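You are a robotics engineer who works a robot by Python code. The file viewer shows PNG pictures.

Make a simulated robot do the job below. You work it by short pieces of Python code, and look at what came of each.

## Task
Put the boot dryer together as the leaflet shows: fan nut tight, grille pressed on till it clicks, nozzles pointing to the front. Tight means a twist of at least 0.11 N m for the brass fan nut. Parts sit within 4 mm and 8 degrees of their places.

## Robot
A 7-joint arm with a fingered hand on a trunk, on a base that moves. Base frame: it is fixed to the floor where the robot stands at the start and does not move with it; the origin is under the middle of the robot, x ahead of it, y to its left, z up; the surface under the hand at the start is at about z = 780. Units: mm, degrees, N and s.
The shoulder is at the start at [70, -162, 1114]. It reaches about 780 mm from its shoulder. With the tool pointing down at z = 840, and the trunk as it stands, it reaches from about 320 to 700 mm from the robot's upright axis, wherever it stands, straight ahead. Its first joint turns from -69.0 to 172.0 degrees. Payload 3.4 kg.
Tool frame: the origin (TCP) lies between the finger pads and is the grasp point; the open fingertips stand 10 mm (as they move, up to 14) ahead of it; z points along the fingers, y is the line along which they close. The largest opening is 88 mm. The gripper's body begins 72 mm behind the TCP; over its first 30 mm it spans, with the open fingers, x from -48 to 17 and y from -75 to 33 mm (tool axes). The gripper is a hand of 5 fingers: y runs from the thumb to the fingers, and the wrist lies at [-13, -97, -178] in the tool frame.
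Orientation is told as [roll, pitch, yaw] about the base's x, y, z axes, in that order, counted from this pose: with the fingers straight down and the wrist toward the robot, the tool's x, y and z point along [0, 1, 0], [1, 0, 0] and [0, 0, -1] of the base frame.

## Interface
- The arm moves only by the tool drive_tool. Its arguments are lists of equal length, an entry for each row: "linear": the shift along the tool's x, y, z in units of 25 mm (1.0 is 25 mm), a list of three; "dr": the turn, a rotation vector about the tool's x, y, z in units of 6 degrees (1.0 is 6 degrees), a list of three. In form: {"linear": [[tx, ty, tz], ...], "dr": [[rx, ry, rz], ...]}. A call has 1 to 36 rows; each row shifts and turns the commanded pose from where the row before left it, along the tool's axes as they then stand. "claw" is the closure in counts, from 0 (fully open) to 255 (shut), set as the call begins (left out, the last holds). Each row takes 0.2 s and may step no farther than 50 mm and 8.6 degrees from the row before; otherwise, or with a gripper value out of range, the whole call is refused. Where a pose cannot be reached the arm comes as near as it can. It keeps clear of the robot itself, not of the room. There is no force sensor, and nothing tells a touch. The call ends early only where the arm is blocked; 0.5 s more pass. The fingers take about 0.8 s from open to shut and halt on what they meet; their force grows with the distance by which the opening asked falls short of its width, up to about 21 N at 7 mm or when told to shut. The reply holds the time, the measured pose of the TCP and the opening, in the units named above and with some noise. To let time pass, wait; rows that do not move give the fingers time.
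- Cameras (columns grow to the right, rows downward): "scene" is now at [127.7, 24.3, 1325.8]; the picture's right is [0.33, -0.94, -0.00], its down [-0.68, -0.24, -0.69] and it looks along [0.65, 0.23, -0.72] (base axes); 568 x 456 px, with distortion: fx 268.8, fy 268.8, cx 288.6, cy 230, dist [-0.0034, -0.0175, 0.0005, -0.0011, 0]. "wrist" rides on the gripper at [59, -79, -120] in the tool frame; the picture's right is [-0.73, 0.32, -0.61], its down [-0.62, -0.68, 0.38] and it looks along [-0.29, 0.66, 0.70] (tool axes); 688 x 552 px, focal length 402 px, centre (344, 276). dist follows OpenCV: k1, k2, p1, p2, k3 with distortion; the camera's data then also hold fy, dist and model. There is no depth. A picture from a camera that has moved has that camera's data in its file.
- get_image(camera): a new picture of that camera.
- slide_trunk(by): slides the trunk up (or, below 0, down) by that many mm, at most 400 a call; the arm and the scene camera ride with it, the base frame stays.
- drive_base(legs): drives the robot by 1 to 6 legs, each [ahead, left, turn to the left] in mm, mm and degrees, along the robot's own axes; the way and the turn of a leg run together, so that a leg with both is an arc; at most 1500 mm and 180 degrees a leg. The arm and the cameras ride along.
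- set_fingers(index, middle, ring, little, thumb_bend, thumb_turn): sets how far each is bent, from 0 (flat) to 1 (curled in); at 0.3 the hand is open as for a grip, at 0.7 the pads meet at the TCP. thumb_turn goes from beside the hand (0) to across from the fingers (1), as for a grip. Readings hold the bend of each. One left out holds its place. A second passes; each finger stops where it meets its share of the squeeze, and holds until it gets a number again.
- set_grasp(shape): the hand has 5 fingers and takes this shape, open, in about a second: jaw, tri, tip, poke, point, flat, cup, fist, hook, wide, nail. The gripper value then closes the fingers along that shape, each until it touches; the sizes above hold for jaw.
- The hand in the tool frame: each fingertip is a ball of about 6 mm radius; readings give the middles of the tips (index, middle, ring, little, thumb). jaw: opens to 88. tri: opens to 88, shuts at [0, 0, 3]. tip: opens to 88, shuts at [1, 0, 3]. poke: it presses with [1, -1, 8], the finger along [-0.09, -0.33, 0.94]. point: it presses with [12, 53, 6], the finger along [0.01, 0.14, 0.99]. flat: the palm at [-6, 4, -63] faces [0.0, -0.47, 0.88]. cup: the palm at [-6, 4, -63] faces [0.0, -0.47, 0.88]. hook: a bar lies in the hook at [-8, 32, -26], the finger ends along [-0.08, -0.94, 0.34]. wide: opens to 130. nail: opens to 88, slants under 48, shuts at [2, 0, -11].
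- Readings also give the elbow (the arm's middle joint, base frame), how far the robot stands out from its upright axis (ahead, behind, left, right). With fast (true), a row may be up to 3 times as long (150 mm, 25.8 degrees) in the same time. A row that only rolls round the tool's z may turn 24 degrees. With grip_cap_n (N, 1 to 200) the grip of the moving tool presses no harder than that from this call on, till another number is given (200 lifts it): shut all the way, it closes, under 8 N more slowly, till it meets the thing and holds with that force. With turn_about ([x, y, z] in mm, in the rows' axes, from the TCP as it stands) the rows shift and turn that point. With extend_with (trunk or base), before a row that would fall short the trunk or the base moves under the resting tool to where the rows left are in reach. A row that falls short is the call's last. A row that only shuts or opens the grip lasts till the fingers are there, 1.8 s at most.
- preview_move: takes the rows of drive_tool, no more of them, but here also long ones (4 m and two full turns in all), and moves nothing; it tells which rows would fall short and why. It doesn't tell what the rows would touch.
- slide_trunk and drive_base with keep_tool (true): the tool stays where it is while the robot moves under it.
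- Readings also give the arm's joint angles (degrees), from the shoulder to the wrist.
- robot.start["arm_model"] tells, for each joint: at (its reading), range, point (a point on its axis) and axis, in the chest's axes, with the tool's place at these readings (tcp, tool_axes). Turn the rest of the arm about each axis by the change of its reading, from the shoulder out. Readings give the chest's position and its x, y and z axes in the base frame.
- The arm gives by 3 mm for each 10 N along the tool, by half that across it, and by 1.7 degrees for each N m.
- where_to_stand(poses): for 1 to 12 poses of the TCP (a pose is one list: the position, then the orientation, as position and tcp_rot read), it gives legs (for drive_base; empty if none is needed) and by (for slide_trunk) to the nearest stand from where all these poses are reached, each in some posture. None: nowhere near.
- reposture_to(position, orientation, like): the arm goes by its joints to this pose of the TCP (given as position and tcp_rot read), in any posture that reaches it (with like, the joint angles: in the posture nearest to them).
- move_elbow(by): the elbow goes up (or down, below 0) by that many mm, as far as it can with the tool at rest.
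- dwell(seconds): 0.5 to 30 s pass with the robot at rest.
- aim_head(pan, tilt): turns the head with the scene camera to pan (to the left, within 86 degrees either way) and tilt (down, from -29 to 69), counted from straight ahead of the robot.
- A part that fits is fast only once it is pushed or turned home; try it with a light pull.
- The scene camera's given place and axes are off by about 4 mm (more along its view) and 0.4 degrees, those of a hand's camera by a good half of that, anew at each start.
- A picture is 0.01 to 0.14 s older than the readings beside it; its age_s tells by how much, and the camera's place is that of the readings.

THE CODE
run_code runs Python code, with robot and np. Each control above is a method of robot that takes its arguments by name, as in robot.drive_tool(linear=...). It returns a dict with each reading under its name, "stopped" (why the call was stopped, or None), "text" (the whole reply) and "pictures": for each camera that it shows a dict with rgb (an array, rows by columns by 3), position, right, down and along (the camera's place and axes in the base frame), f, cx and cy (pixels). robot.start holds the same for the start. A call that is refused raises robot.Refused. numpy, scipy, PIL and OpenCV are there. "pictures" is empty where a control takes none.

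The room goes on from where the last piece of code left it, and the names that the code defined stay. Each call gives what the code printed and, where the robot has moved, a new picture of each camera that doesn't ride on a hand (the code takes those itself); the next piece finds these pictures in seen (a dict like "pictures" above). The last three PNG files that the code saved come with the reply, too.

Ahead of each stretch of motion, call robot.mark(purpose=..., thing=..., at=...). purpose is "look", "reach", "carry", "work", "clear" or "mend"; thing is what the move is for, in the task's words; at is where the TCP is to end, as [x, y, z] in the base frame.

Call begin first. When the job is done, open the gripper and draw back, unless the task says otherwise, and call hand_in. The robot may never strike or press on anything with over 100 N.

Request:
begin()

```text
The code runs in /workdir/runs/start0.
time: 0.0
position: [583.5, -223.3, 1023.7]
tcp_rot: [0.2, 0.1, 0.0]
opening: 87.7
shape: jaw
bend: [0.3, 0.3, 0.3, 0.3, 0.3, 0.97]
fingertips: [[4.6, 48.2, 2.2], [-9.4, 50.6, 3.1], [-22.7, 50.3, -0.4], [-36.7, 47.7, -16.5], [0.4, -50.5, 0.7]]
joint angles: [88.9, 50.4, -70.7, 94.1, -114.3, 80.9, -138.5]
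elbow: [288.2, -383.4, 1119.1]
trunk travel left (down, up): [-600.0, 340.0]
robot x, y, heading: [-0.4, -0.8, 0.0]
stands out: [648.0, 261.0, 261.0, 457.0]
chest position: [1.0, -2.0, 1114.3]
chest axes: [[1.0, 0.0, -0.0009], [0.0, 1.0, 0.0019], [0.0009, -0.0019, 1.0]]
head pan, tilt: [19.3, 46.4]
at 0 s; pictures: scene
```

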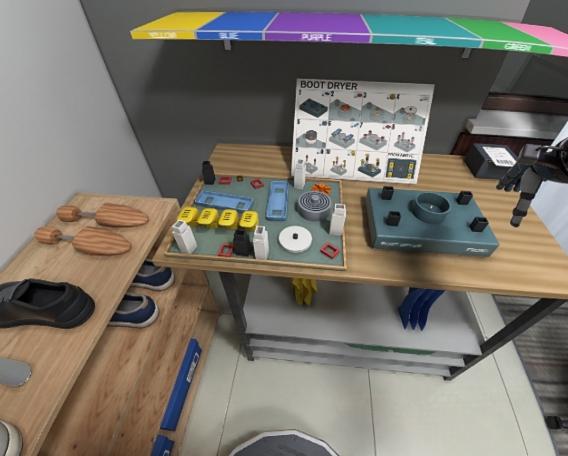

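```python
import numpy as np, cv2
from PIL import Image
print(robot.start.keys())
for k,v in robot.start.items():
    if k not in('pictures',): print(k, v)
p=robot.start['pictures']['scene']
print({k:v for k,v in p.items() if k!='rgb'})
r=robot.get_image(camera='wrist')
w=r['pictures']['wrist']
print({k:v for k,v in w.items() if k!='rgb'})
Image.fromarray(w['rgb']).save('w0.png')
im=Image.fromarray(p['rgb'])
im.crop((280,70,440,190)).resize((1280,960),Image.LANCZOS).save('leaf0.png')
im.crop((160,150,510,280)).resize((1750,650),Image.LANCZOS).save('tray0.png')
```

```text
dict_keys(['stopped', 'text', 'time', 'position', 'tcp_rot', 'opening', 'shape', 'bend', 'fingertips', 'joint angles', 'elbow', 'trunk travel left (down, up)', 'robot x, y, heading', 'stands out', 'chest position', 'chest axes', 'head pan, tilt', 'pictures', 'arm_model'])
stopped None
text time: 0.0
position: [583.5, -223.3, 1023.7]
tcp_rot: [0.2, 0.1, 0.0]
opening: 87.7
shape: jaw
bend: [0.3, 0.3, 0.3, 0.3, 0.3, 0.97]
fingertips: [[4.6, 48.2, 2.2], [-9.4, 50.6, 3.1], [-22.7, 50.3, -0.4], [-36.7, 47.7, -16.5], [0.4, -50.5, 0.7]]
joint angles: [88.9, 50.4, -70.7, 94.1, -114.3, 80.9, -138.5]
elbow: [288.2, -383.4, 1119.1]
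trunk travel left (down, up): [-600.0, 340.0]
robot x, y, heading: [-0.4, -0.8, 0.0]
stands out: [648.0, 261.0, 261.0, 457.0]
chest position: [1.0, -2.0, 1114.3]
chest axes: [[1.0, 0.0, -0.0009], [0.0, 1.0, 0.0019], [0.0009, -0.0019, 1.0]]
head pan, tilt: [19.3, 46.4]
time 0.0
position [583.5, -223.3, 1023.7]
tcp_rot [0.2, 0.1, 0.0]
opening 87.7
shape jaw
bend [0.3, 0.3, 0.3, 0.3, 0.3, 0.97]
fingertips [[4.6, 48.2, 2.2], [-9.4, 50.6, 3.1], [-22.7, 50.3, -0.4], [-36.7, 47.7, -16.5], [0.4, -50.5, 0.7]]
joint angles [88.9, 50.4, -70.7, 94.1, -114.3, 80.9, -138.5]
elbow [288.2, -383.4, 1119.1]
trunk travel left (down, up) [-600.0, 340.0]
robot x, y, heading [-0.4, -0.8, 0.0]
stands out [648.0, 261.0, 261.0, 457.0]
chest position [1.0, -2.0, 1114.3]
chest axes [[1.0, 0.0, -0.0009], [0.0, 1.0, 0.0019], [0.0009, -0.0019, 1.0]]
head pan, tilt [19.3, 46.4]
arm_model {'at': [88.93, 50.41, -70.65, 94.07, -114.26, 80.88, -138.48], 'range': [[-66.0, 170.0], [-23.0, 147.0], [-147.0, 147.0], [2.0, 144.0], [-164.0, 164.0], [-81.0, 81.0], [-172.0, 172.0]], 'point': [[69.0, -93.0, 0.2], [69.0, -159.6, 0.4], [128.0, -231.0, -0.6], [286.7, -380.5, 6.4], [363.6, -346.5, 33.2], [485.4, -230.2, 89.5], [518.5, -230.4, 45.6]], 'axis': [[0.0, -1.0, 0.0019], [-0.0177, -0.0019, -0.9998], [0.6371, -0.7707, -0.0099], [-0.2385, -0.2093, 0.9483], [0.6858, 0.655, 0.3171], [-0.5288, 0.7479, -0.4013], [0.6024, -0.0023, -0.7982]], 'slides': [False, False, False, False, False, False, False], 'tcp': [582.4, -218.1, -88.3], 'tool_axes': [[0.0004, 1.0, -0.0026], [1.0, -0.0004, 0.0007], [0.0007, -0.0026, -1.0]]}
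{'position': array([ 127.7,   24.3, 1325.8]), 'right': array([ 0.33  , -0.944 , -0.0021]), 'down': array([-0.6846, -0.2378, -0.689 ]), 'along': array([ 0.6499,  0.2287, -0.7248]), 'f': 268.8, 'cx': 288.6, 'cy': 230.0, 'fy': 268.8, 'dist': array([-0.0034, -0.0175,  0.0005, -0.0011,  0.    ]), 'model': 'radial', 'age_s': 0.027}
{'position': array([ 506.2, -163.4, 1144.4]), 'right': array([ 0.323 , -0.7269,  0.6059]), 'down': array([-0.6821, -0.6227, -0.3834]), 'along': array([ 0.656 , -0.2895, -0.697 ]), 'f': 402.2, 'cx': 344.0, 'cy': 276.0, 'age_s': 0.023}
at 0 s; pictures: w0.png, leaf0.png, tray0.png
```

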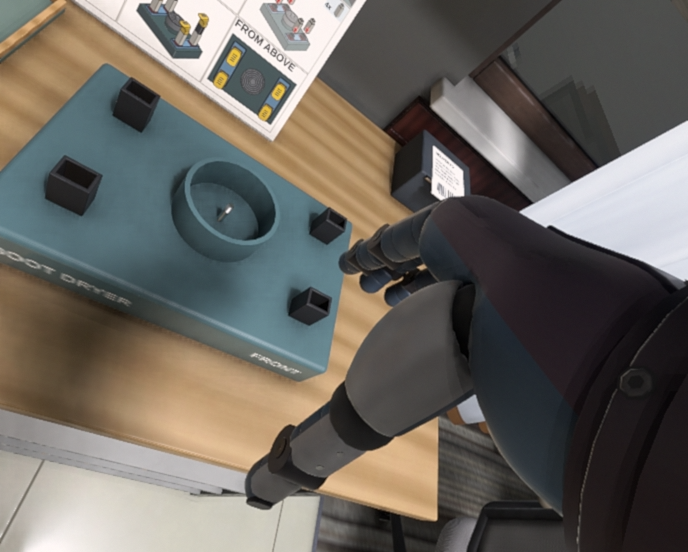

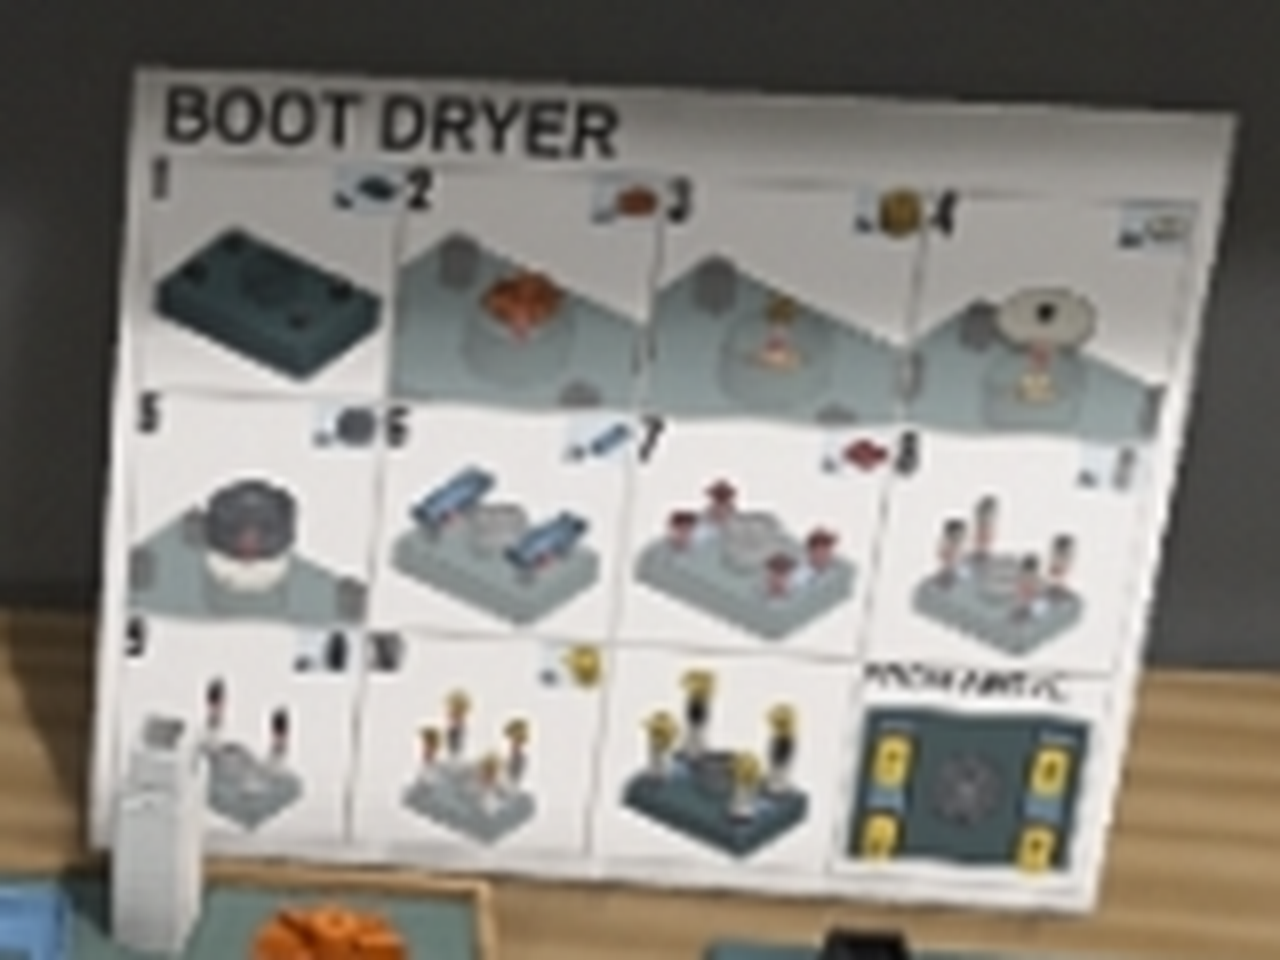

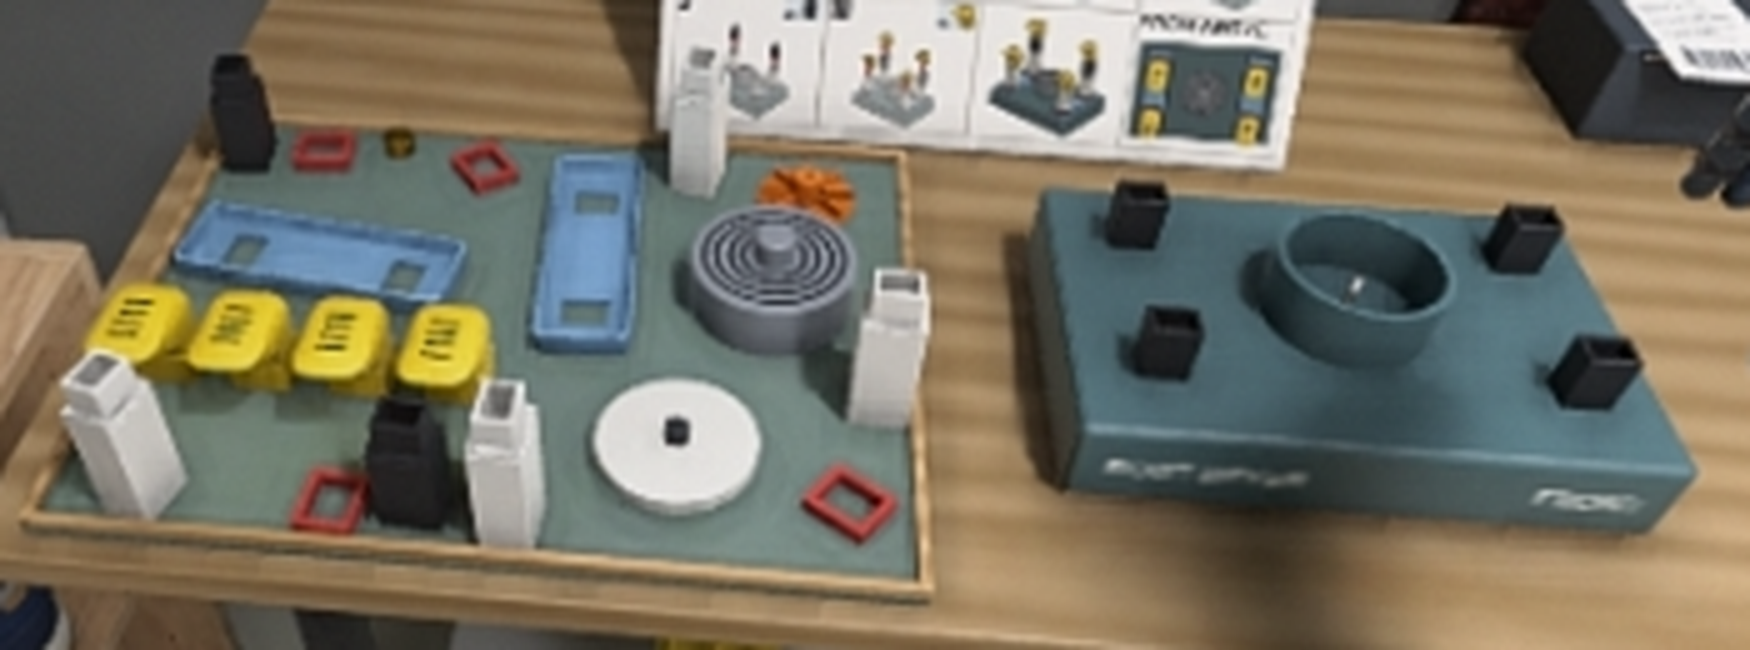

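```python
import numpy as np, cv2, pickle, os
from PIL import Image, ImageDraw
from scipy.spatial.transform import Rotation as Rot
np.set_printoptions(precision=2, suppress=True, linewidth=160)
def camR(p): 
    R=np.stack([p['right'],p['down'],p['along']],1)
    u,s,vt=np.linalg.svd(R); return u@vt
def Kof(p): return np.array([[p['f'],0,p['cx']],[0,p.get('fy',p['f']),p['cy']],[0,0,1.]])
def ray(p,uv):
    uv=np.array(uv,float).reshape(-1,1,2)
    n=cv2.undistortPoints(uv,Kof(p),np.array(p.get('dist',np.zeros(5)),float)).reshape(-1,2)
    d=np.c_[n,np.ones(len(n))]@camR(p).T
    return d/np.linalg.norm(d,axis=1,keepdims=True)
def bp(p,uv,z):
    d=ray(p,uv); o=np.array(p['position'])
    t=(z-o[2])/d[:,2]
    r=o+d*t[:,None]
    return r[0] if len(r)==1 else r
def proj(p,X):
    X=np.array(X,float).reshape(-1,3)
    Xc=(X-np.array(p['position']))@camR(p)
    uv,_=cv2.projectPoints(Xc,np.zeros(3),np.zeros(3),Kof(p),np.array(p.get('dist',np.zeros(5)),float))
    return uv.reshape(-1,2)
def tri(obs):
    A=np.zeros((3,3));b=np.zeros(3)
    for p,uv in obs:
        d=ray(p,uv)[0];o=np.array(p['position']);M=np.eye(3)-np.outer(d,d)
        A+=M;b+=M@o
    X=np.linalg.solve(A,b)
    return X,[float(np.linalg.norm(proj(p,X)[0]-np.array(uv))) for p,uv in obs]
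def avgpic(cam,n=8):
    ps=[robot.get_image(camera=cam)['pictures'][cam] for i in range(n)]
    q=dict(ps[0]); q['rgb']=np.clip(np.mean([x['rgb'].astype(float) for x in ps],0)+.5,0,255).astype(np.uint8)
    for k in('position','right','down','along'): q[k]=np.mean([x[k] for x in ps],0)
    q['sd']=np.std([x['position'] for x in ps],0)
    return q
def crop(p,box,s,name,grid=10,marks=None,gamma=1.0):
    rgb=p['rgb'] if isinstance(p,dict) else p
    if gamma!=1: rgb=(255*(rgb/255.)**gamma).astype(np.uint8)
    x0,y0,x1,y1=box
    im=Image.fromarray(rgb).crop(box).resize((int((x1-x0)*s),int((y1-y0)*s)),Image.BICUBIC)
    d=ImageDraw.Draw(im)
    if grid:
        for x in range((x0+grid-1)//grid*grid,x1,grid):
            X=(x-x0+.5)*s; d.line([(X,0),(X,8)],fill=(255,0,255)); d.text((X+2,8),str(x),fill=(255,0,255))
        for y in range((y0+grid-1)//grid*grid,y1,grid):
            Y=(y-y0+.5)*s; d.line([(0,Y),(8,Y)],fill=(255,0,255)); d.text((10,Y-5),str(y),fill=(255,0,255))
    if marks is not None:
        for m in marks:
            m=np.array(m).reshape(-1,2)
            P=[((u-x0+.5)*s,(v-y0+.5)*s) for u,v in m]
            if len(P)==1:
                X,Y=P[0]; d.line([(X-5,Y),(X+5,Y)],fill=(0,255,0)); d.line([(X,Y-5),(X,Y+5)],fill=(0,255,0))
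            else: d.line(P,fill=(0,255,0),width=1)
    im.save(name)
S0=avgpic('scene',16); W0=avgpic('wrist',12)
print(S0['sd'],W0['sd'],S0['position'],W0['position'])
for n,uv,z in [('tableFL',(154,259),780),('tableFR',(560,297),780),('tableBL',(217,143),780),('trayFL',(164,254),785),('trayFR',(346,268),785),('trayBR',(341,180),785),('trayBL',(197,174),785),('baseFL',(372,248),780),('baseFR',(490,257),780),('leafL',(291,176),780),('leafR',(417,184),780)]:
    print(n,bp(S0,uv,z))
crop(S0,(160,150,350,275),8,'a.png')
crop(S0,(280,70,440,190),8,'b.png')
crop(W0,(0,0,380,400),3,'c.png',grid=20)
print(robot.get_image(camera='scene')['text'])
```

```text
[0. 0. 0.] [0. 0. 0.] [ 127.7   24.3 1325.8] [ 506.2 -163.4 1144.4]
tableFL [408.65 486.6  780.  ]
tableFR [ 621.98 -468.13  780.  ]
tableBL [981.7  631.48 780.  ]
trayFL [427.87 468.57 785.  ]
trayFR [537.66  19.93 785.  ]
trayBR [890.45 104.73 785.  ]
trayBL [761.51 583.36 785.  ]
baseFL [627.53 -32.65 780.  ]
baseFR [ 697.16 -325.38  780.  ]
leafL [863.57 273.86 780.  ]
leafR [ 959.63 -140.21  780.  ]
taken
at 0 s; pictures: a.png, b.png, c.png
```

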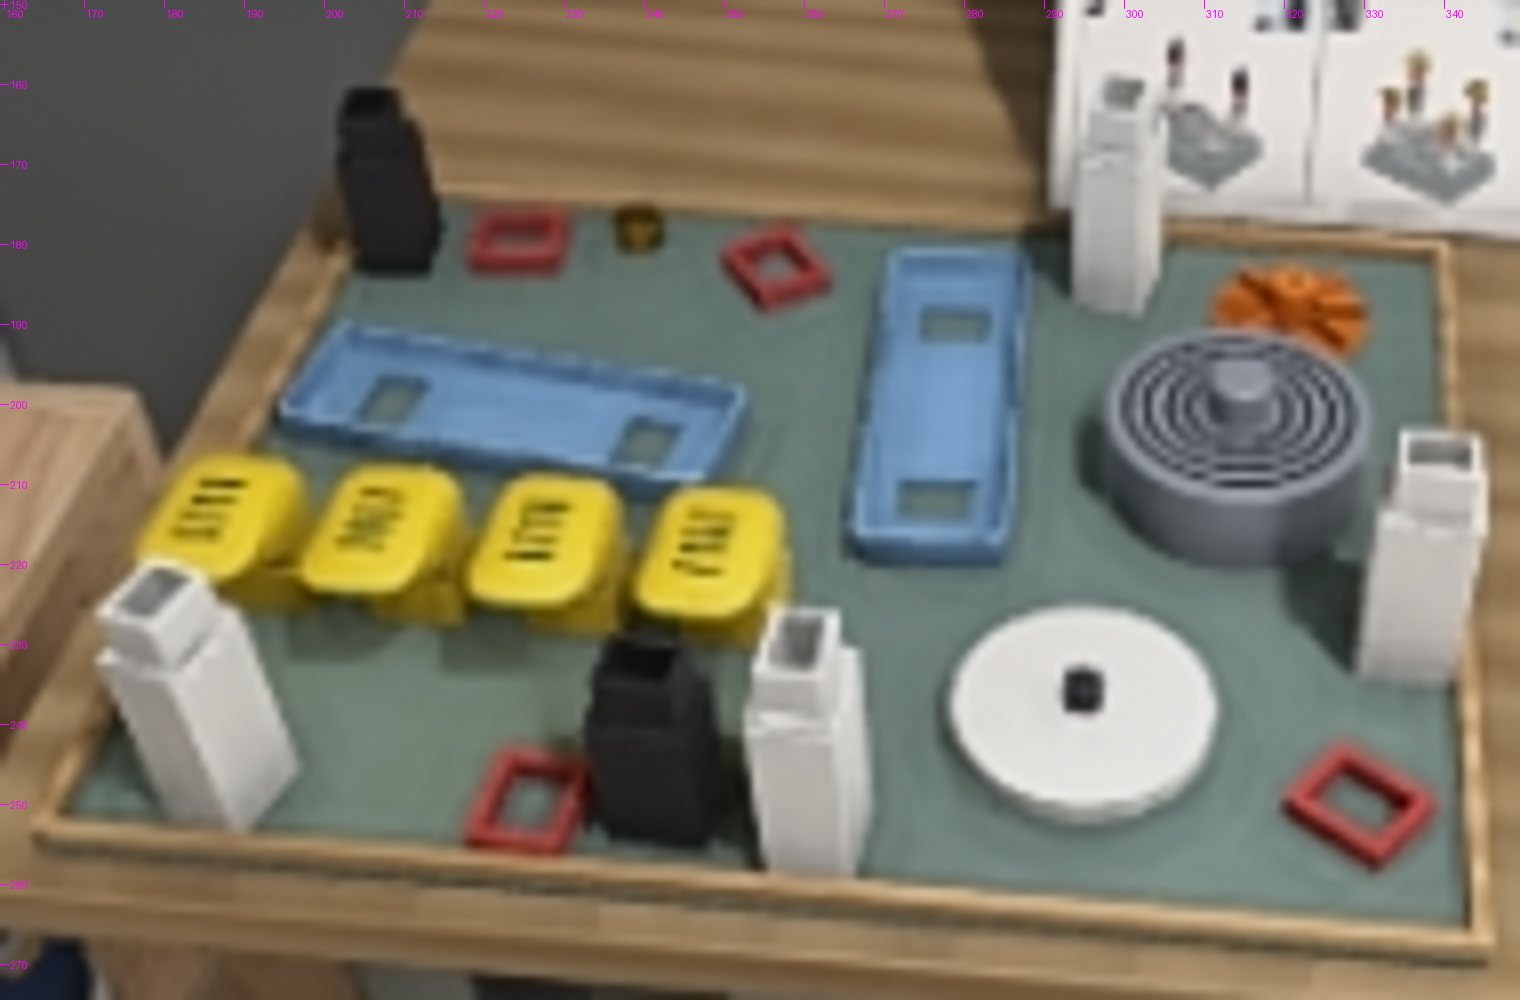

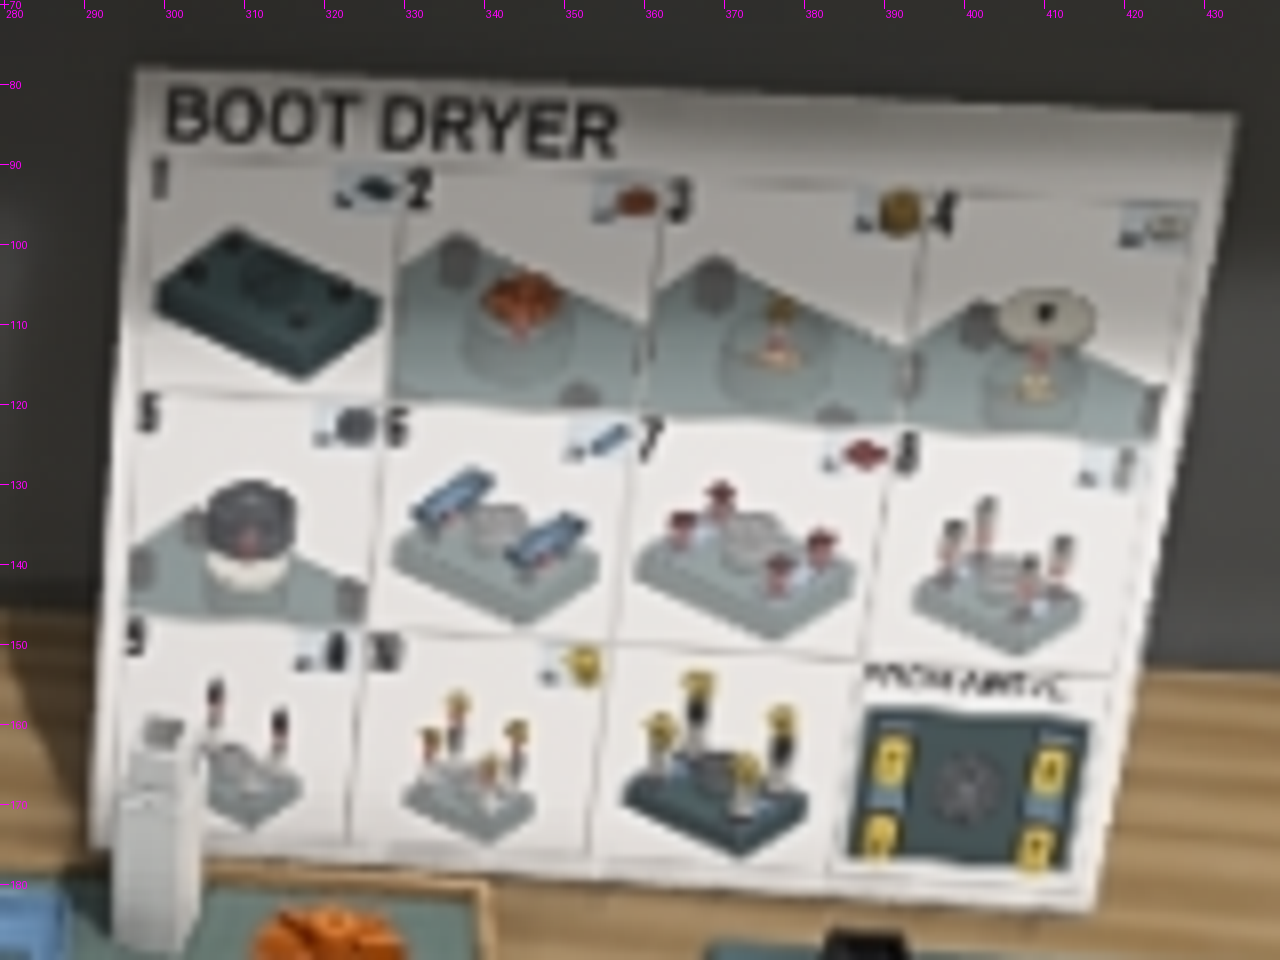

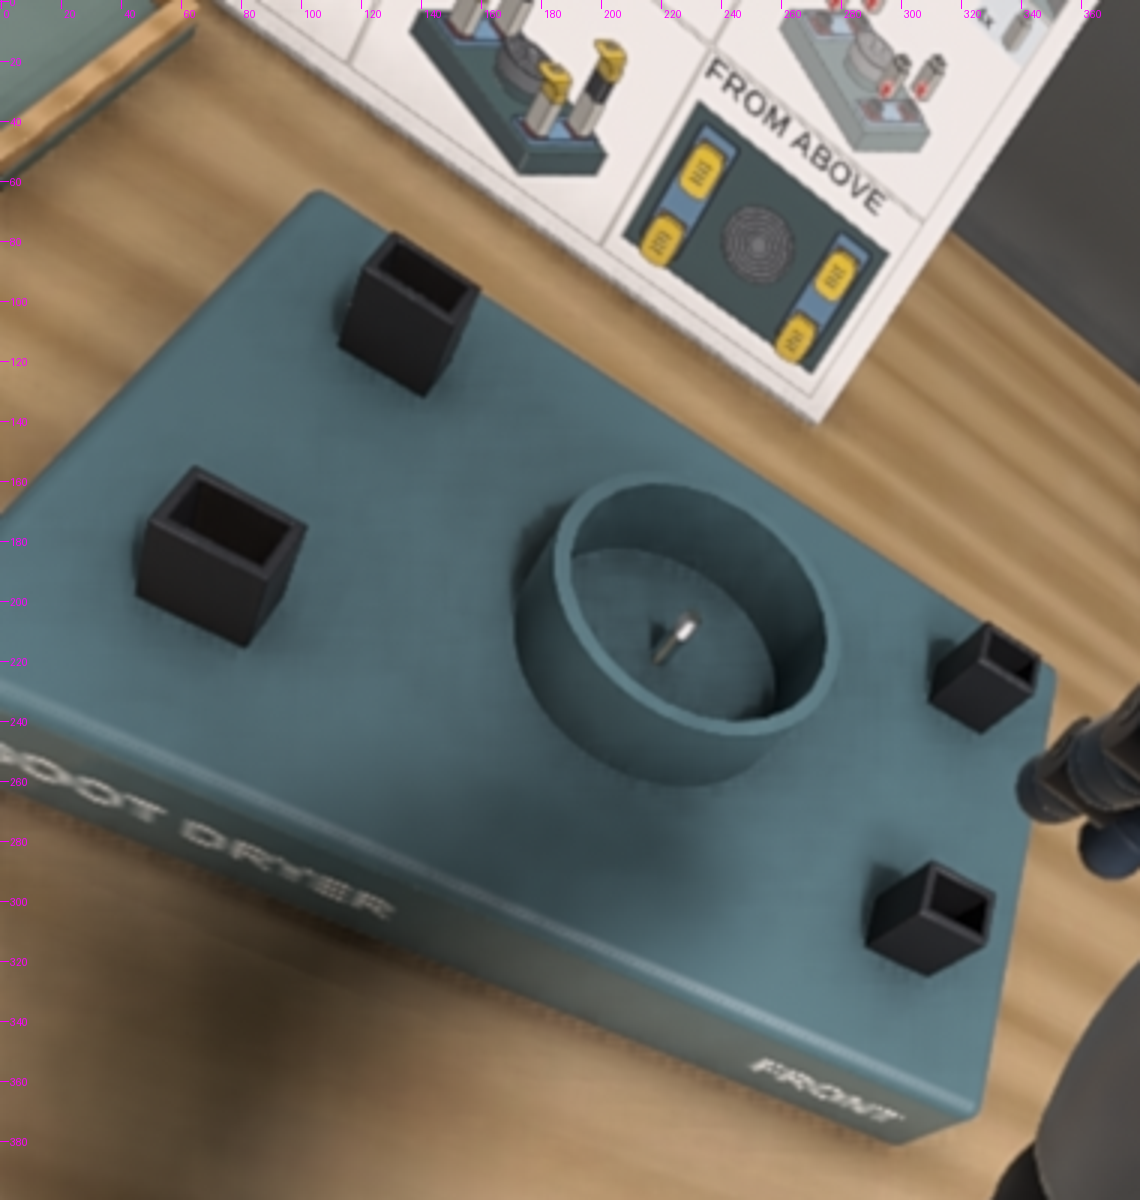

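```python
crop(S0,(360,180,505,265),10,'a.png',grid=5,gamma=0.7)
crop(W0,(30,60,190,230),7,'b.png',grid=10,gamma=0.6)
crop(W0,(160,145,360,335),6,'c.png',grid=10,gamma=0.6)
for z in (0,300,450,600):
    print(z,bp(S0,[(178,200),(40,455),(75,194),(222,312),(185,455)],z))
```

```text
0 [[1338.17 1343.49    0.  ]
 [-149.79  960.16    0.  ]
 [1134.82 2164.2     0.  ]
 [ 637.61  577.62    0.  ]
 [  66.82  424.55    0.  ]]
300 [[1064.27 1044.99  300.  ]
 [ -87.    748.4   300.  ]
 [ 906.93 1679.99  300.  ]
 [ 522.23  452.41  300.  ]
 [  80.6   333.98  300.  ]]
450 [[ 927.32  895.74  450.  ]
 [ -55.6   642.52  450.  ]
 [ 792.98 1437.88  450.  ]
 [ 464.54  389.81  450.  ]
 [  87.49  288.69  450.  ]]
600 [[ 790.37  746.48  600.  ]
 [ -24.21  536.63  600.  ]
 [ 679.04 1195.77  600.  ]
 [ 406.85  327.21  600.  ]
 [  94.37  243.41  600.  ]]
at 0 s; pictures: a.png, b.png, c.png
```

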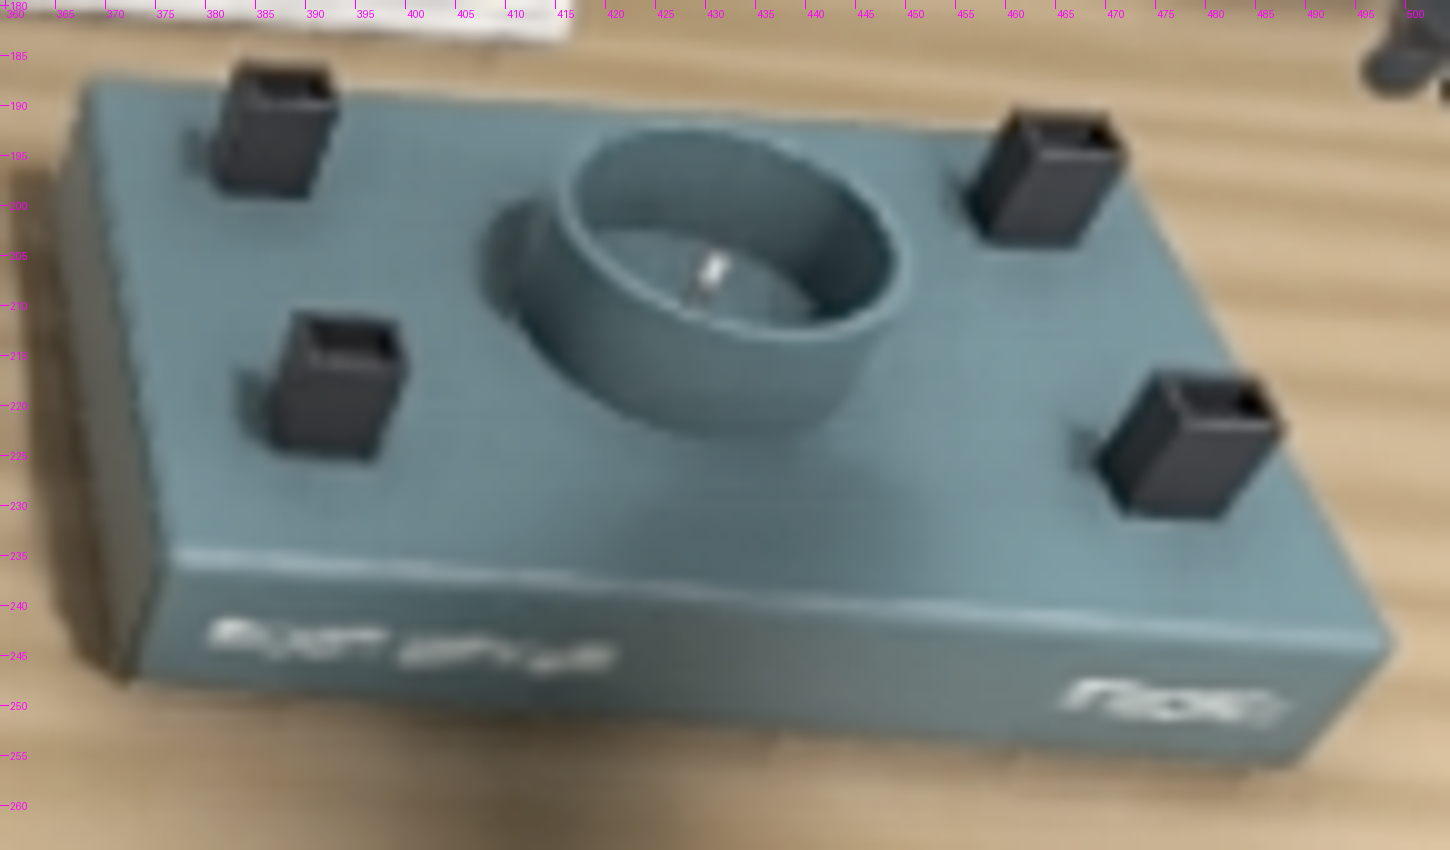

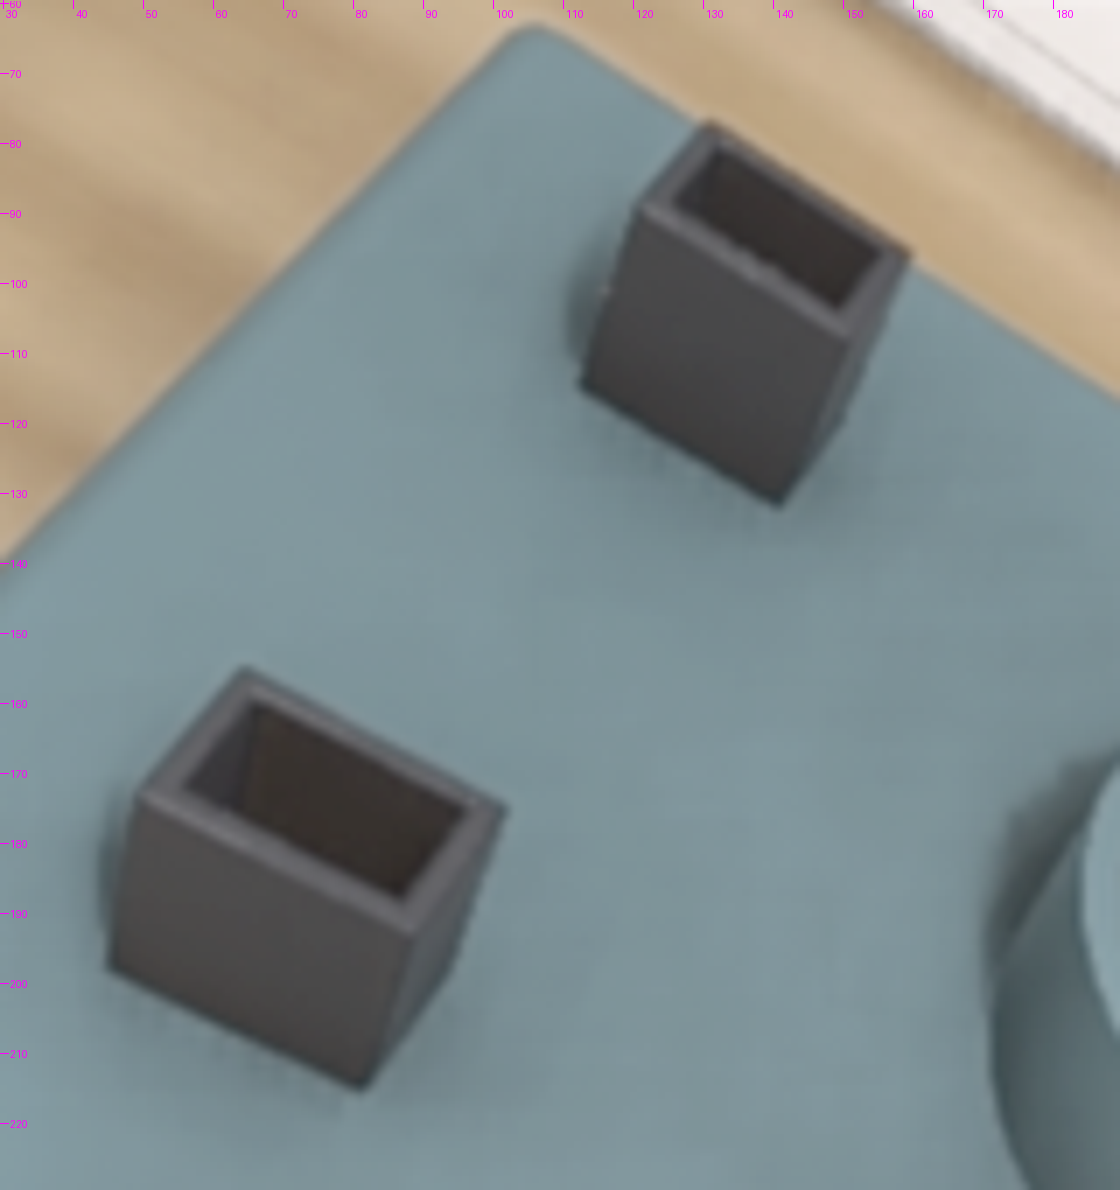

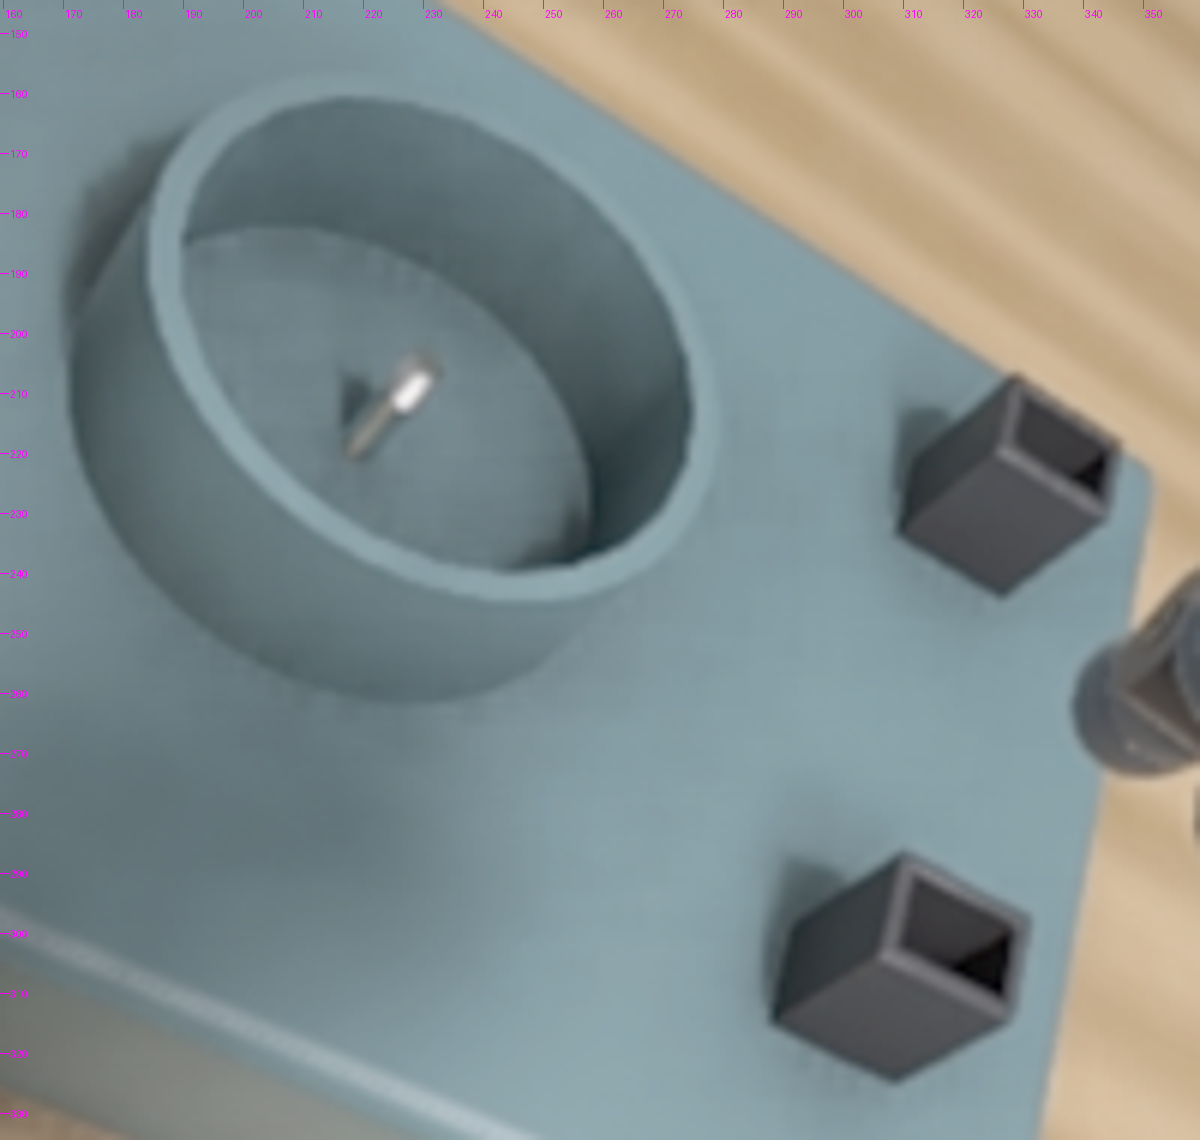

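```python
from scipy.optimize import least_squares
def px(box,s,pts): 
    pts=np.array(pts,float).reshape(-1,2); return pts/s-.5+np.array(box[:2])
def Rz(a): 
    a=np.radians(a); return np.array([[np.cos(a),-np.sin(a),0],[np.sin(a),np.cos(a),0],[0,0,1]])
# spigot corner obs: (spigot su,sv),(corner cu,cv),top?
obsW=[];obsS=[]
def add(L,box,s,sp,items):
    for (cu,cv,top),P in items: L.append((sp,cu,cv,top,px(box,s,P)[0]))
add(obsW,(30,60),7,(1,1),[((1,1,1),(710,117)),((1,-1,1),(914,254)),((-1,-1,1),(850,337)),((-1,1,1),(636,205)),((-1,1,0),(577,386)),((-1,-1,0),(780,510))])
add(obsW,(30,60),7,(-1,1),[((1,1,1),(243,663)),((1,-1,1),(511,808)),((-1,-1,1),(413,934)),((-1,1,1),(135,794)),((-1,1,0),(105,968)),((-1,-1,0),(364,1094))])
add(obsW,(160,145),6,(1,-1),[((1,1,1),(1015,372)),((1,-1,1),(1122,443)),((-1,-1,1),(1107,520)),((-1,1,1),(996,452)),((-1,1,0),(895,532)),((-1,-1,0),(1003,599))])
add(obsW,(160,145),6,(-1,-1),[((1,1,1),(903,849)),((1,-1,1),(1031,917)),((-1,-1,1),(1011,1021)),((-1,1,1),(879,954)),((-1,1,0),(768,1021)),((-1,-1,0),(894,1084))])
add(obsS,(360,180),10,(1,1),[((1,1,1),(232,60)),((1,-1,1),(330,64)),((-1,-1,1),(341,104)),((-1,1,0),(218,195)),((-1,-1,0),(310,199))])
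add(obsS,(360,180),10,(-1,1),[((1,1,1),(293,310)),((1,-1,1),(396,316)),((-1,-1,1),(409,368)),((-1,1,0),(275,456)),((-1,-1,0),(378,463))])
add(obsS,(360,180),10,(1,-1),[((1,1,1),(1013,106)),((1,-1,1),(1108,112)),((-1,-1,1),(1131,155)),((-1,1,0),(984,246)),((-1,-1,0),(1079,249))])
add(obsS,(360,180),10,(-1,-1),[((1,1,1),(1157,367)),((1,-1,1),(1259,373)),((-1,-1,1),(1288,428)),((-1,1,0),(1123,517)),((-1,-1,0),(1222,522))])
def spt(q,sp,cu,cv,top):
    x,y,z,a,du,dv,su,sv,h=q[:9]
    return np.array([x,y,z])+Rz(a)@np.array([sp[0]*du+cu*su/2,sp[1]*dv+cv*sv/2,h*top])
def res(q):
    r=[]
    for p,L in((W0,obsW),(S0,obsS)):
        for sp,cu,cv,top,uv in L: r+=list(proj(p,spt(q,sp,cu,cv,top))[0]-uv)
    return np.array(r)
s=least_squares(res,[740,-150,830,13,45,110,20,28,35])
print(s.x,np.abs(s.fun).max(),s.fun.std()); qb=s.x
c=qb[:3]
for nm,P in [('shaft base',(353,451)),('shaft top',(424,362)),('thread start',(405,402))]:
    uv=px((160,145),6,P)[0]
    f=least_squares(lambda z:proj(W0,[c[0],c[1],z[0]])[0]-uv,[850]); print(nm,f.x,f.fun)
# well rim
def fitcirc(p,uvs,x0,fix):
    def r(v):
        w=np.array(x0,float); w[[i for i in range(4) if i not in fix]]=v
        P=bp(p,uvs,w[2]); return np.linalg.norm(P[:,:2]-w[:2],axis=1)-w[3]
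    s=least_squares(r,[x0[i] for i in range(4) if i not in fix]); return s.x,s.fun.std()
print('inner',fitcirc(W0,px((160,145),6,[(182,245),(240,130),(350,97),(520,145),(650,275),(693,420),(660,520),(530,571),(380,535),(250,425)]),[c[0],c[1],870,40],[0]))
print('outer',fitcirc(W0,px((160,145),6,[(149,250),(185,135),(715,430),(660,552),(530,601),(380,566),(230,445)]),[c[0],c[1],870,40],[0]))
print('floor',fitcirc(W0,px((160,145),6,[(190,245),(280,226),(400,250),(520,335),(580,430),(594,510)]),[c[0],c[1],830,40],[0,1]))
print('outerbot',fitcirc(W0,px((160,145),6,[(68,380),(110,530),(230,645),(410,703),(520,675)]),[c[0],c[1],830,40],[0,1]))
print(bp(W0,px((0,0),3,[(895,1145),(0,795)]),780), bp(S0,px((360,180),10,[(125,682),(1290,768)]),780))
```

```text
[ 749.69 -154.27  835.84   13.41   51.14  103.11   19.1    24.73   31.72] 1.8540277988971354 0.7348152163462017
shaft base [832.8] [0.15 0.12]
shaft top [859.93] [0.24 0.19]
thread start [850.] [-1.1  -0.89]
inner (array([-154.5 ,  869.99,   38.83]), np.float64(0.37816515040531357))
outer (array([-154.32,  869.68,   43.06]), np.float64(0.3529920153321558))
floor (array([836.64,  38.39]), np.float64(0.35522062796397347))
outerbot (array([833.95,  42.93]), np.float64(0.18052127405380952))
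[[ 691.42 -318.47  780.  ]
 [ 626.8   -57.27  780.  ]] [[ 628.57  -32.52  780.  ]
 [ 698.4  -321.99  780.  ]]
at 0 s; pictures: none, as the robot has not moved
```

```python
TH=13.4
def T2B(P): 
    P=np.array(P,float); return P@Rz(TH).T
def B2T(P): 
    P=np.array(P,float); return P@Rz(TH)
bx=(160,150)
rough={'fan':((1293,300),800),'nut':((638,222),795),'filter':((1083,706),792),'grille':((1238,412),820),'trayA':((940,400),790),'trayB':((515,402),790),
'g1':((1360,803),790),'g2':((528,797),790),'g3':((776,264),790),'g4':((518,238),790),
'w1b':((1405,668),785),'w2b':((812,855),785),'w3b':((228,788),785),'w4b':((1113,298),785),'k1b':((655,825),785),'k2b':((395,256),785),
'n1':((710,552),830),'n2':((546,537),830),'n3':((384,527),830),'n4':((222,516),830)}
for k,(P,z) in rough.items(): print(k,B2T(bp(S0,px(bx,8,P),z)))
print('base',B2T(qb[:3]))
AM=robot.start['arm_model']
A_at=np.array(AM['at']);A_pt=np.array(AM['point']);A_ax=np.array(AM['axis']);A_ax/=np.linalg.norm(A_ax,axis=1,keepdims=True)
A_rg=np.array(AM['range']);A_tcp=np.array(AM['tcp']);A_R=np.array(AM['tool_axes']).T
def rodr(a,t):
    K=np.array([[0,-a[2],a[1]],[a[2],0,-a[0]],[-a[1],a[0],0]]);return np.eye(3)+np.sin(t)*K+(1-np.cos(t))*K@K
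def fk(q,jac=False):
    R=np.eye(3);t=np.zeros(3);pts=[];axs=[]
    for i in range(7):
        pts.append(R@A_pt[i]+t);axs.append(R@A_ax[i])
        Ri=rodr(A_ax[i],np.radians(q[i]-A_at[i]));ti=A_pt[i]-Ri@A_pt[i]
        t=R@ti+t;R=R@Ri
    P=R@A_tcp+t;RR=R@A_R
    if jac:
        J=np.array([np.r_[np.cross(a,P-p),a*200] for a,p in zip(axs,pts)]).T
        return P,RR,J,np.array(pts)
    return P,RR
R0=np.array([[0,1,0],[1,0,0],[0,0,-1.]]).T
def Rrpy(r): return Rot.from_euler('xyz',r,degrees=True).as_matrix()@R0
def rpyR(R): return Rot.from_matrix(R@R0.T).as_euler('xyz',degrees=True)
def ik(P,R,q0,it=60,marg=1):
    q=np.array(q0,float);lo=A_rg[:,0]+marg;hi=A_rg[:,1]-marg
    for k in range(it):
        p,r,J,pts=fk(q,True)
        e=np.r_[P-p,200*Rot.from_matrix(R@r.T).as_rotvec()]
        n=np.linalg.norm(e)
        if n<0.3:break
        e=e*min(1,80/n);act=np.ones(7,bool)
        for j in range(3):
            Ja=J*act;dq=np.degrees(Ja.T@np.linalg.solve(Ja@Ja.T+100*np.eye(6),e))
            bad=((q<=lo+1e-6)&(dq<0))|((q>=hi-1e-6)&(dq>0))
            if not bad.any():break
            act&=~bad
        q=np.clip(q+dq,lo,hi)
    return q,n,pts
print(fk(A_at))
for i in range(6): print(np.linalg.norm(A_pt[i+1]-A_pt[i]))
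print(robot.where_to_stand(poses=[list(T2B([850,340,850]))+[0,0,30],list(T2B([745,-427,850]))+[0,0,13],list(T2B([560,60,850]))+[0,0,13]])['text'])
import os;print(os.cpu_count())
```

```text
fan [825.29 -37.55 800.  ]
nut [857.87 236.18 795.  ]
filter [607.85  27.44 792.  ]
grille [730.68 -17.8  820.  ]
trayA [761.93  96.05 790.  ]
trayB [744.43 258.77 790.  ]
g1 [576.88 -64.58 790.  ]
g2 [552.51 202.   790.  ]
g3 [841.44 174.95 790.  ]
g4 [848.56 285.97 790.  ]
w1b [642.67 -80.63 785.  ]
w2b [542.22 107.97 785.  ]
w3b [550.34 302.46 785.  ]
w4b [839.06  34.97 785.  ]
k1b [549.17 160.26 785.  ]
k2b [837.76 336.68 785.  ]
n1 [629.77 154.05 830.  ]
n2 [631.39 210.05 830.  ]
n3 [630.73 265.44 830.  ]
n4 [630.56 321.61 830.  ]
base [ 693.52 -323.8   835.84]
(array([ 582.4, -218.1,  -88.3]), array([[ 0.,  1.,  0.],
       [ 1., -0., -0.],
       [-0.,  0., -1.]]))
66.60030029962327
92.6280734982651
218.1397258639517
88.24879602578159
177.56863461771619
54.98054201260662
legs: [[225.0, 75.0, 0.0], [0.0, 0.0, 60.0]]
by: -300.0
2
at 0 s; pictures: scene
```

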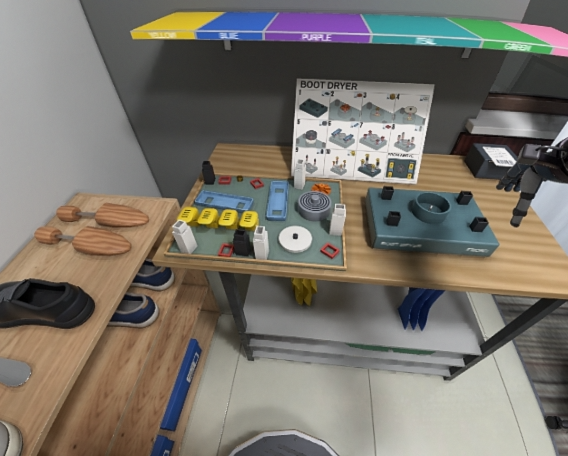

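```python
SH=np.array([69.0,-159.6,0.4]);WR=A_pt[5].copy();W_tool=A_R.T@(WR-A_tcp)
def _basis(a1,a2,a3):
    a2=a2-a1*(a1@a2);a2/=np.linalg.norm(a2)
    B=np.stack([np.cross(a2,a1),a2,a1],1);lam=np.arctan2(a3@B[:,0],a3@a1);return B,lam,a2
Bs=_basis(*A_ax[:3]);Bw=_basis(*A_ax[4:])
def dav(R,Bl,sg):
    B,lam,a2=Bl;M=B.T@R@rodr(a2,lam)@B
    b=sg*np.arccos(np.clip(M[...,2,2],-1,1))
    a=np.arctan2(sg*M[...,1,2],sg*M[...,0,2]);c=np.arctan2(sg*M[...,2,1],-sg*M[...,2,0])
    return np.degrees(np.stack([a,b-lam,c],-1))
q4s=np.linspace(15,144,130)
W4=np.array([A_pt[3]+rodr(A_ax[3],np.radians(q-A_at[3]))@(WR-A_pt[3])-SH for q in q4s]);d4=np.linalg.norm(W4,axis=1)
print(W_tool,d4[[0,5,15,30,60,100,-1]])
PSI=np.radians(np.arange(0,360,5))
def allik(P,R):
    w=P+R@W_tool-SH;d=np.linalg.norm(w)
    if d>d4.max() or d<d4.min(): return np.zeros((0,7)),np.zeros((0,3)),np.zeros(0)
    i0=np.argmax(d4);q4=np.interp(-d,-d4[i0:],q4s[i0:]);R4=rodr(A_ax[3],np.radians(q4-A_at[3]))
    w0=A_pt[3]+R4@(WR-A_pt[3])-SH;a=w0/np.linalg.norm(w0);b=w/d
    ax=np.cross(a,b);Ra=rodr(ax/np.linalg.norm(ax),np.arctan2(np.linalg.norm(ax),a@b))
    Rs=Rot.from_rotvec(PSI[:,None]*b).as_matrix()@Ra
    El=SH+Rs@(A_pt[3]-SH);Rw=np.transpose(Rs@R4,(0,2,1))@R@A_R.T
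    Q=[];E=[]
    for s1 in(1,-1):
        qs=dav(Rs,Bs,s1)
        for s2 in(1,-1):
            q=np.c_[qs+A_at[:3],np.full(len(PSI),q4),dav(Rw,Bw,s2)+A_at[4:]]
            q=(q+180)%360-180;Q.append(q);E.append(El)
    Q=np.vstack(Q);E=np.vstack(E);m=np.minimum(Q-A_rg[:,0],A_rg[:,1]-Q).min(1)
    k=m>0;return Q[k],E[k],m[k]
Q,E,m=allik(A_tcp+[0,0,-100],A_R);print(Q[::4],E[::4],fk(Q[0]))
def yawrange(Pt,stand,zs,minm=3,step=10,emin=900):
    # stand: (u,v,heading rel table), zs: chest height
    out=[]
    Pc=Rz(-stand[2])@(np.array(Pt,float)-[stand[0],stand[1],zs])
    for y in range(-180,180,step):
        Q,E,m=allik(Pc,Rz(y-stand[2])@R0)
        ok=(m>minm)&(E[:,2]+zs>emin)&~((np.hypot(E[:,0],E[:,1])<190))
        out.append('#' if ok.any() else '.')
    s=''.join(out);n=90//step
    return '|'.join(s[i:i+n] for i in range(0,len(s),n))
pts={'fan':(825,-38,800),'nut':(858,236,790),'k2':(838,337,840),'g4':(848,286,790),'w3':(550,302,850),'w2':(542,108,850),'g1':(577,-65,790),'trayA':(762,96,790),'trayB':(744,259,790),'well':(693,-324,860),'BRlo':(745,-427,845),'BRhi':(745,-427,1040),'FLlo':(642,-221,845),'FLhi':(642,-221,980),'trR':(693,-427,845)}
for st,zs in [((215,100,0),1114),((215,100,40),1114),((215,60,40),1200),((215,-100,0),1114),((215,-100,0),1250)]:
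    print(st,zs)
    for k,P in pts.items(): print('%6s'%k,yawrange(P,st,zs))
```

```text
[ -12.6   -96.87 -177.84] [572.58 571.28 565.45 548.72 487.79 356.66 234.84]
[[ -51.9   146.42   24.03   96.83 -102.49   25.32 -109.39]
 [ -61.94  135.06   44.99   96.83 -108.01   40.79 -117.1 ]
 [ -56.04  140.39   33.76   96.83   74.94  -33.1    66.7 ]
 [  72.49   51.16  -66.85   96.83 -125.07   73.09 -135.93]
 [ 122.    -18.7   142.31   96.83  106.84   37.79   91.22]
 [ 118.06   44.93 -135.01   96.83 -108.01   40.79 -117.1 ]
 [ 100.25   52.09 -107.04   96.83 -114.79   55.71 -124.91]
 [  77.74   52.29  -74.6    96.83 -122.83   69.76 -133.57]
 [ 119.64  -21.34  137.88   96.83  -71.63  -41.61  -86.88]
 [ 121.25   42.37 -140.84   96.83   73.51  -36.96   64.8 ]
 [ 105.42   50.86 -114.71   96.83   67.01  -52.05   57.1 ]
 [  83.31   52.97  -82.65   96.83   59.31  -66.35   48.7 ]] [[ 292.51 -320.47  143.19]
 [ 283.92 -363.33   92.75]
 [ 287.9  -344.08  119.88]
 [ 276.63 -383.86  -52.73]
 [ 333.71  -76.88  139.37]
 [ 283.92 -363.33   92.75]
 [ 278.36 -386.52   30.41]
 [ 276.49 -387.26  -36.31]
 [ 335.45  -64.82  127.85]
 [ 285.82 -354.29  106.74]
 [ 279.42 -382.77   46.71]
 [ 276.59 -389.23  -19.66]] (array([ 582.49, -218.02, -188.28]), array([[ 0.,  1.,  0.],
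       [ 1., -0., -0.],
       [-0.,  0., -1.]]))
(215, 100, 0) 1114
   fan .........|.########|#########|.........
   nut .........|.........|.###.....|.........
    k2 .........|.........|.........|.........
    g4 .........|.........|.........|.........
    w3 .........|.........|..#######|#########
    w2 #########|#########|......###|#########
    g1 ########.|.........|.########|#########
 trayA .........|..#######|#########|####.....
 trayB .........|.......##|#########|##.......
  well ...######|#########|########.|.........
  BRlo .......##|#########|###......|.........
  BRhi .......##|#########|###......|.........
  FLlo #######.#|#########|#########|####.....
  FLhi ...###...|.########|#########|##.......
   trR .....####|#########|#####....|.........
(215, 100, 40) 1114
   fan ....#####|#########|#########|###......
   nut .........|..#######|#########|###......
    k2 .........|....#####|#########|###......
    g4 .........|...######|#########|###......
    w3 #########|#########|#########|#########
    w2 ########.|#........|.........|....#####
    g1 #########|.........|....#####|#########
 trayA ...######|#########|#########|########.
 trayB ........#|...######|#########|########.
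  well .########|#########|########.|.........
  BRlo .....####|#########|##.......|.........
  BRhi ......###|#########|##.......|.........
  FLlo #########|#########|#########|#########
  FLhi #########|#########|#########|#........
   trR ...######|#########|####.....|.........
(215, 60, 40) 1200
   fan .....####|#########|#########|###......
   nut .........|.....####|#########|.........
    k2 .........|.......##|#########|.........
    g4 .........|......###|#########|.........
    w3 #########|#########|#########|#########
    w2 #########|###......|.........|#########
    g1 #########|......###|#########|#########
 trayA .....####|#########|#########|########.
 trayB .........|.#.######|#########|#######..
  well #########|#########|#########|#........
  BRlo .....####|#########|###......|.........
  BRhi ....#####|#########|####.....|.........
  FLlo #########|#########|#########|#########
  FLhi #########|####..###|#########|#########
   trR ...######|#########|####.....|.........
(215, -100, 0) 1114
   fan .........|....#####|#########|.........
   nut .........|.........|.........|.........
    k2 .........|.........|.........|.........
    g4 .........|.........|.........|.........
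    w3 .........|.........|.........|.........
    w2 .........|.........|..#######|#########
    g1 #########|#########|#########|#########
 trayA .........|........#|#########|.........
 trayB .........|.........|.........|.........
  well .........|..#######|#########|#####....
  BRlo .....####|#########|#########|#........
  BRhi ......###|#########|########.|.........
  FLlo #.......#|#########|#########|#########
  FLhi .........|#########|#########|######...
   trR ...######|#########|#########|##.......
(215, -100, 0) 1250
   fan .........|........#|#####....|.........
   nut .........|.........|.........|.........
    k2 .........|.........|.........|.........
    g4 .........|.........|.........|.........
    w3 .........|.........|.........|.........
    w2 .........|.........|..#######|########.
    g1 #####....|####.....|#########|#########
 trayA .........|.........|.........|.........
 trayB .........|.........|.........|.........
  well ..###..##|#########|#########|#####....
  BRlo .....####|#########|########.|.........
  BRhi .....####|#########|#########|.........
  FLlo #########|#########|#########|#########
  FLhi #.......#|#########|#########|#########
   trR ...######|#########|#########|##.......
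at 0 s; pictures: none, as the robot has not moved
```

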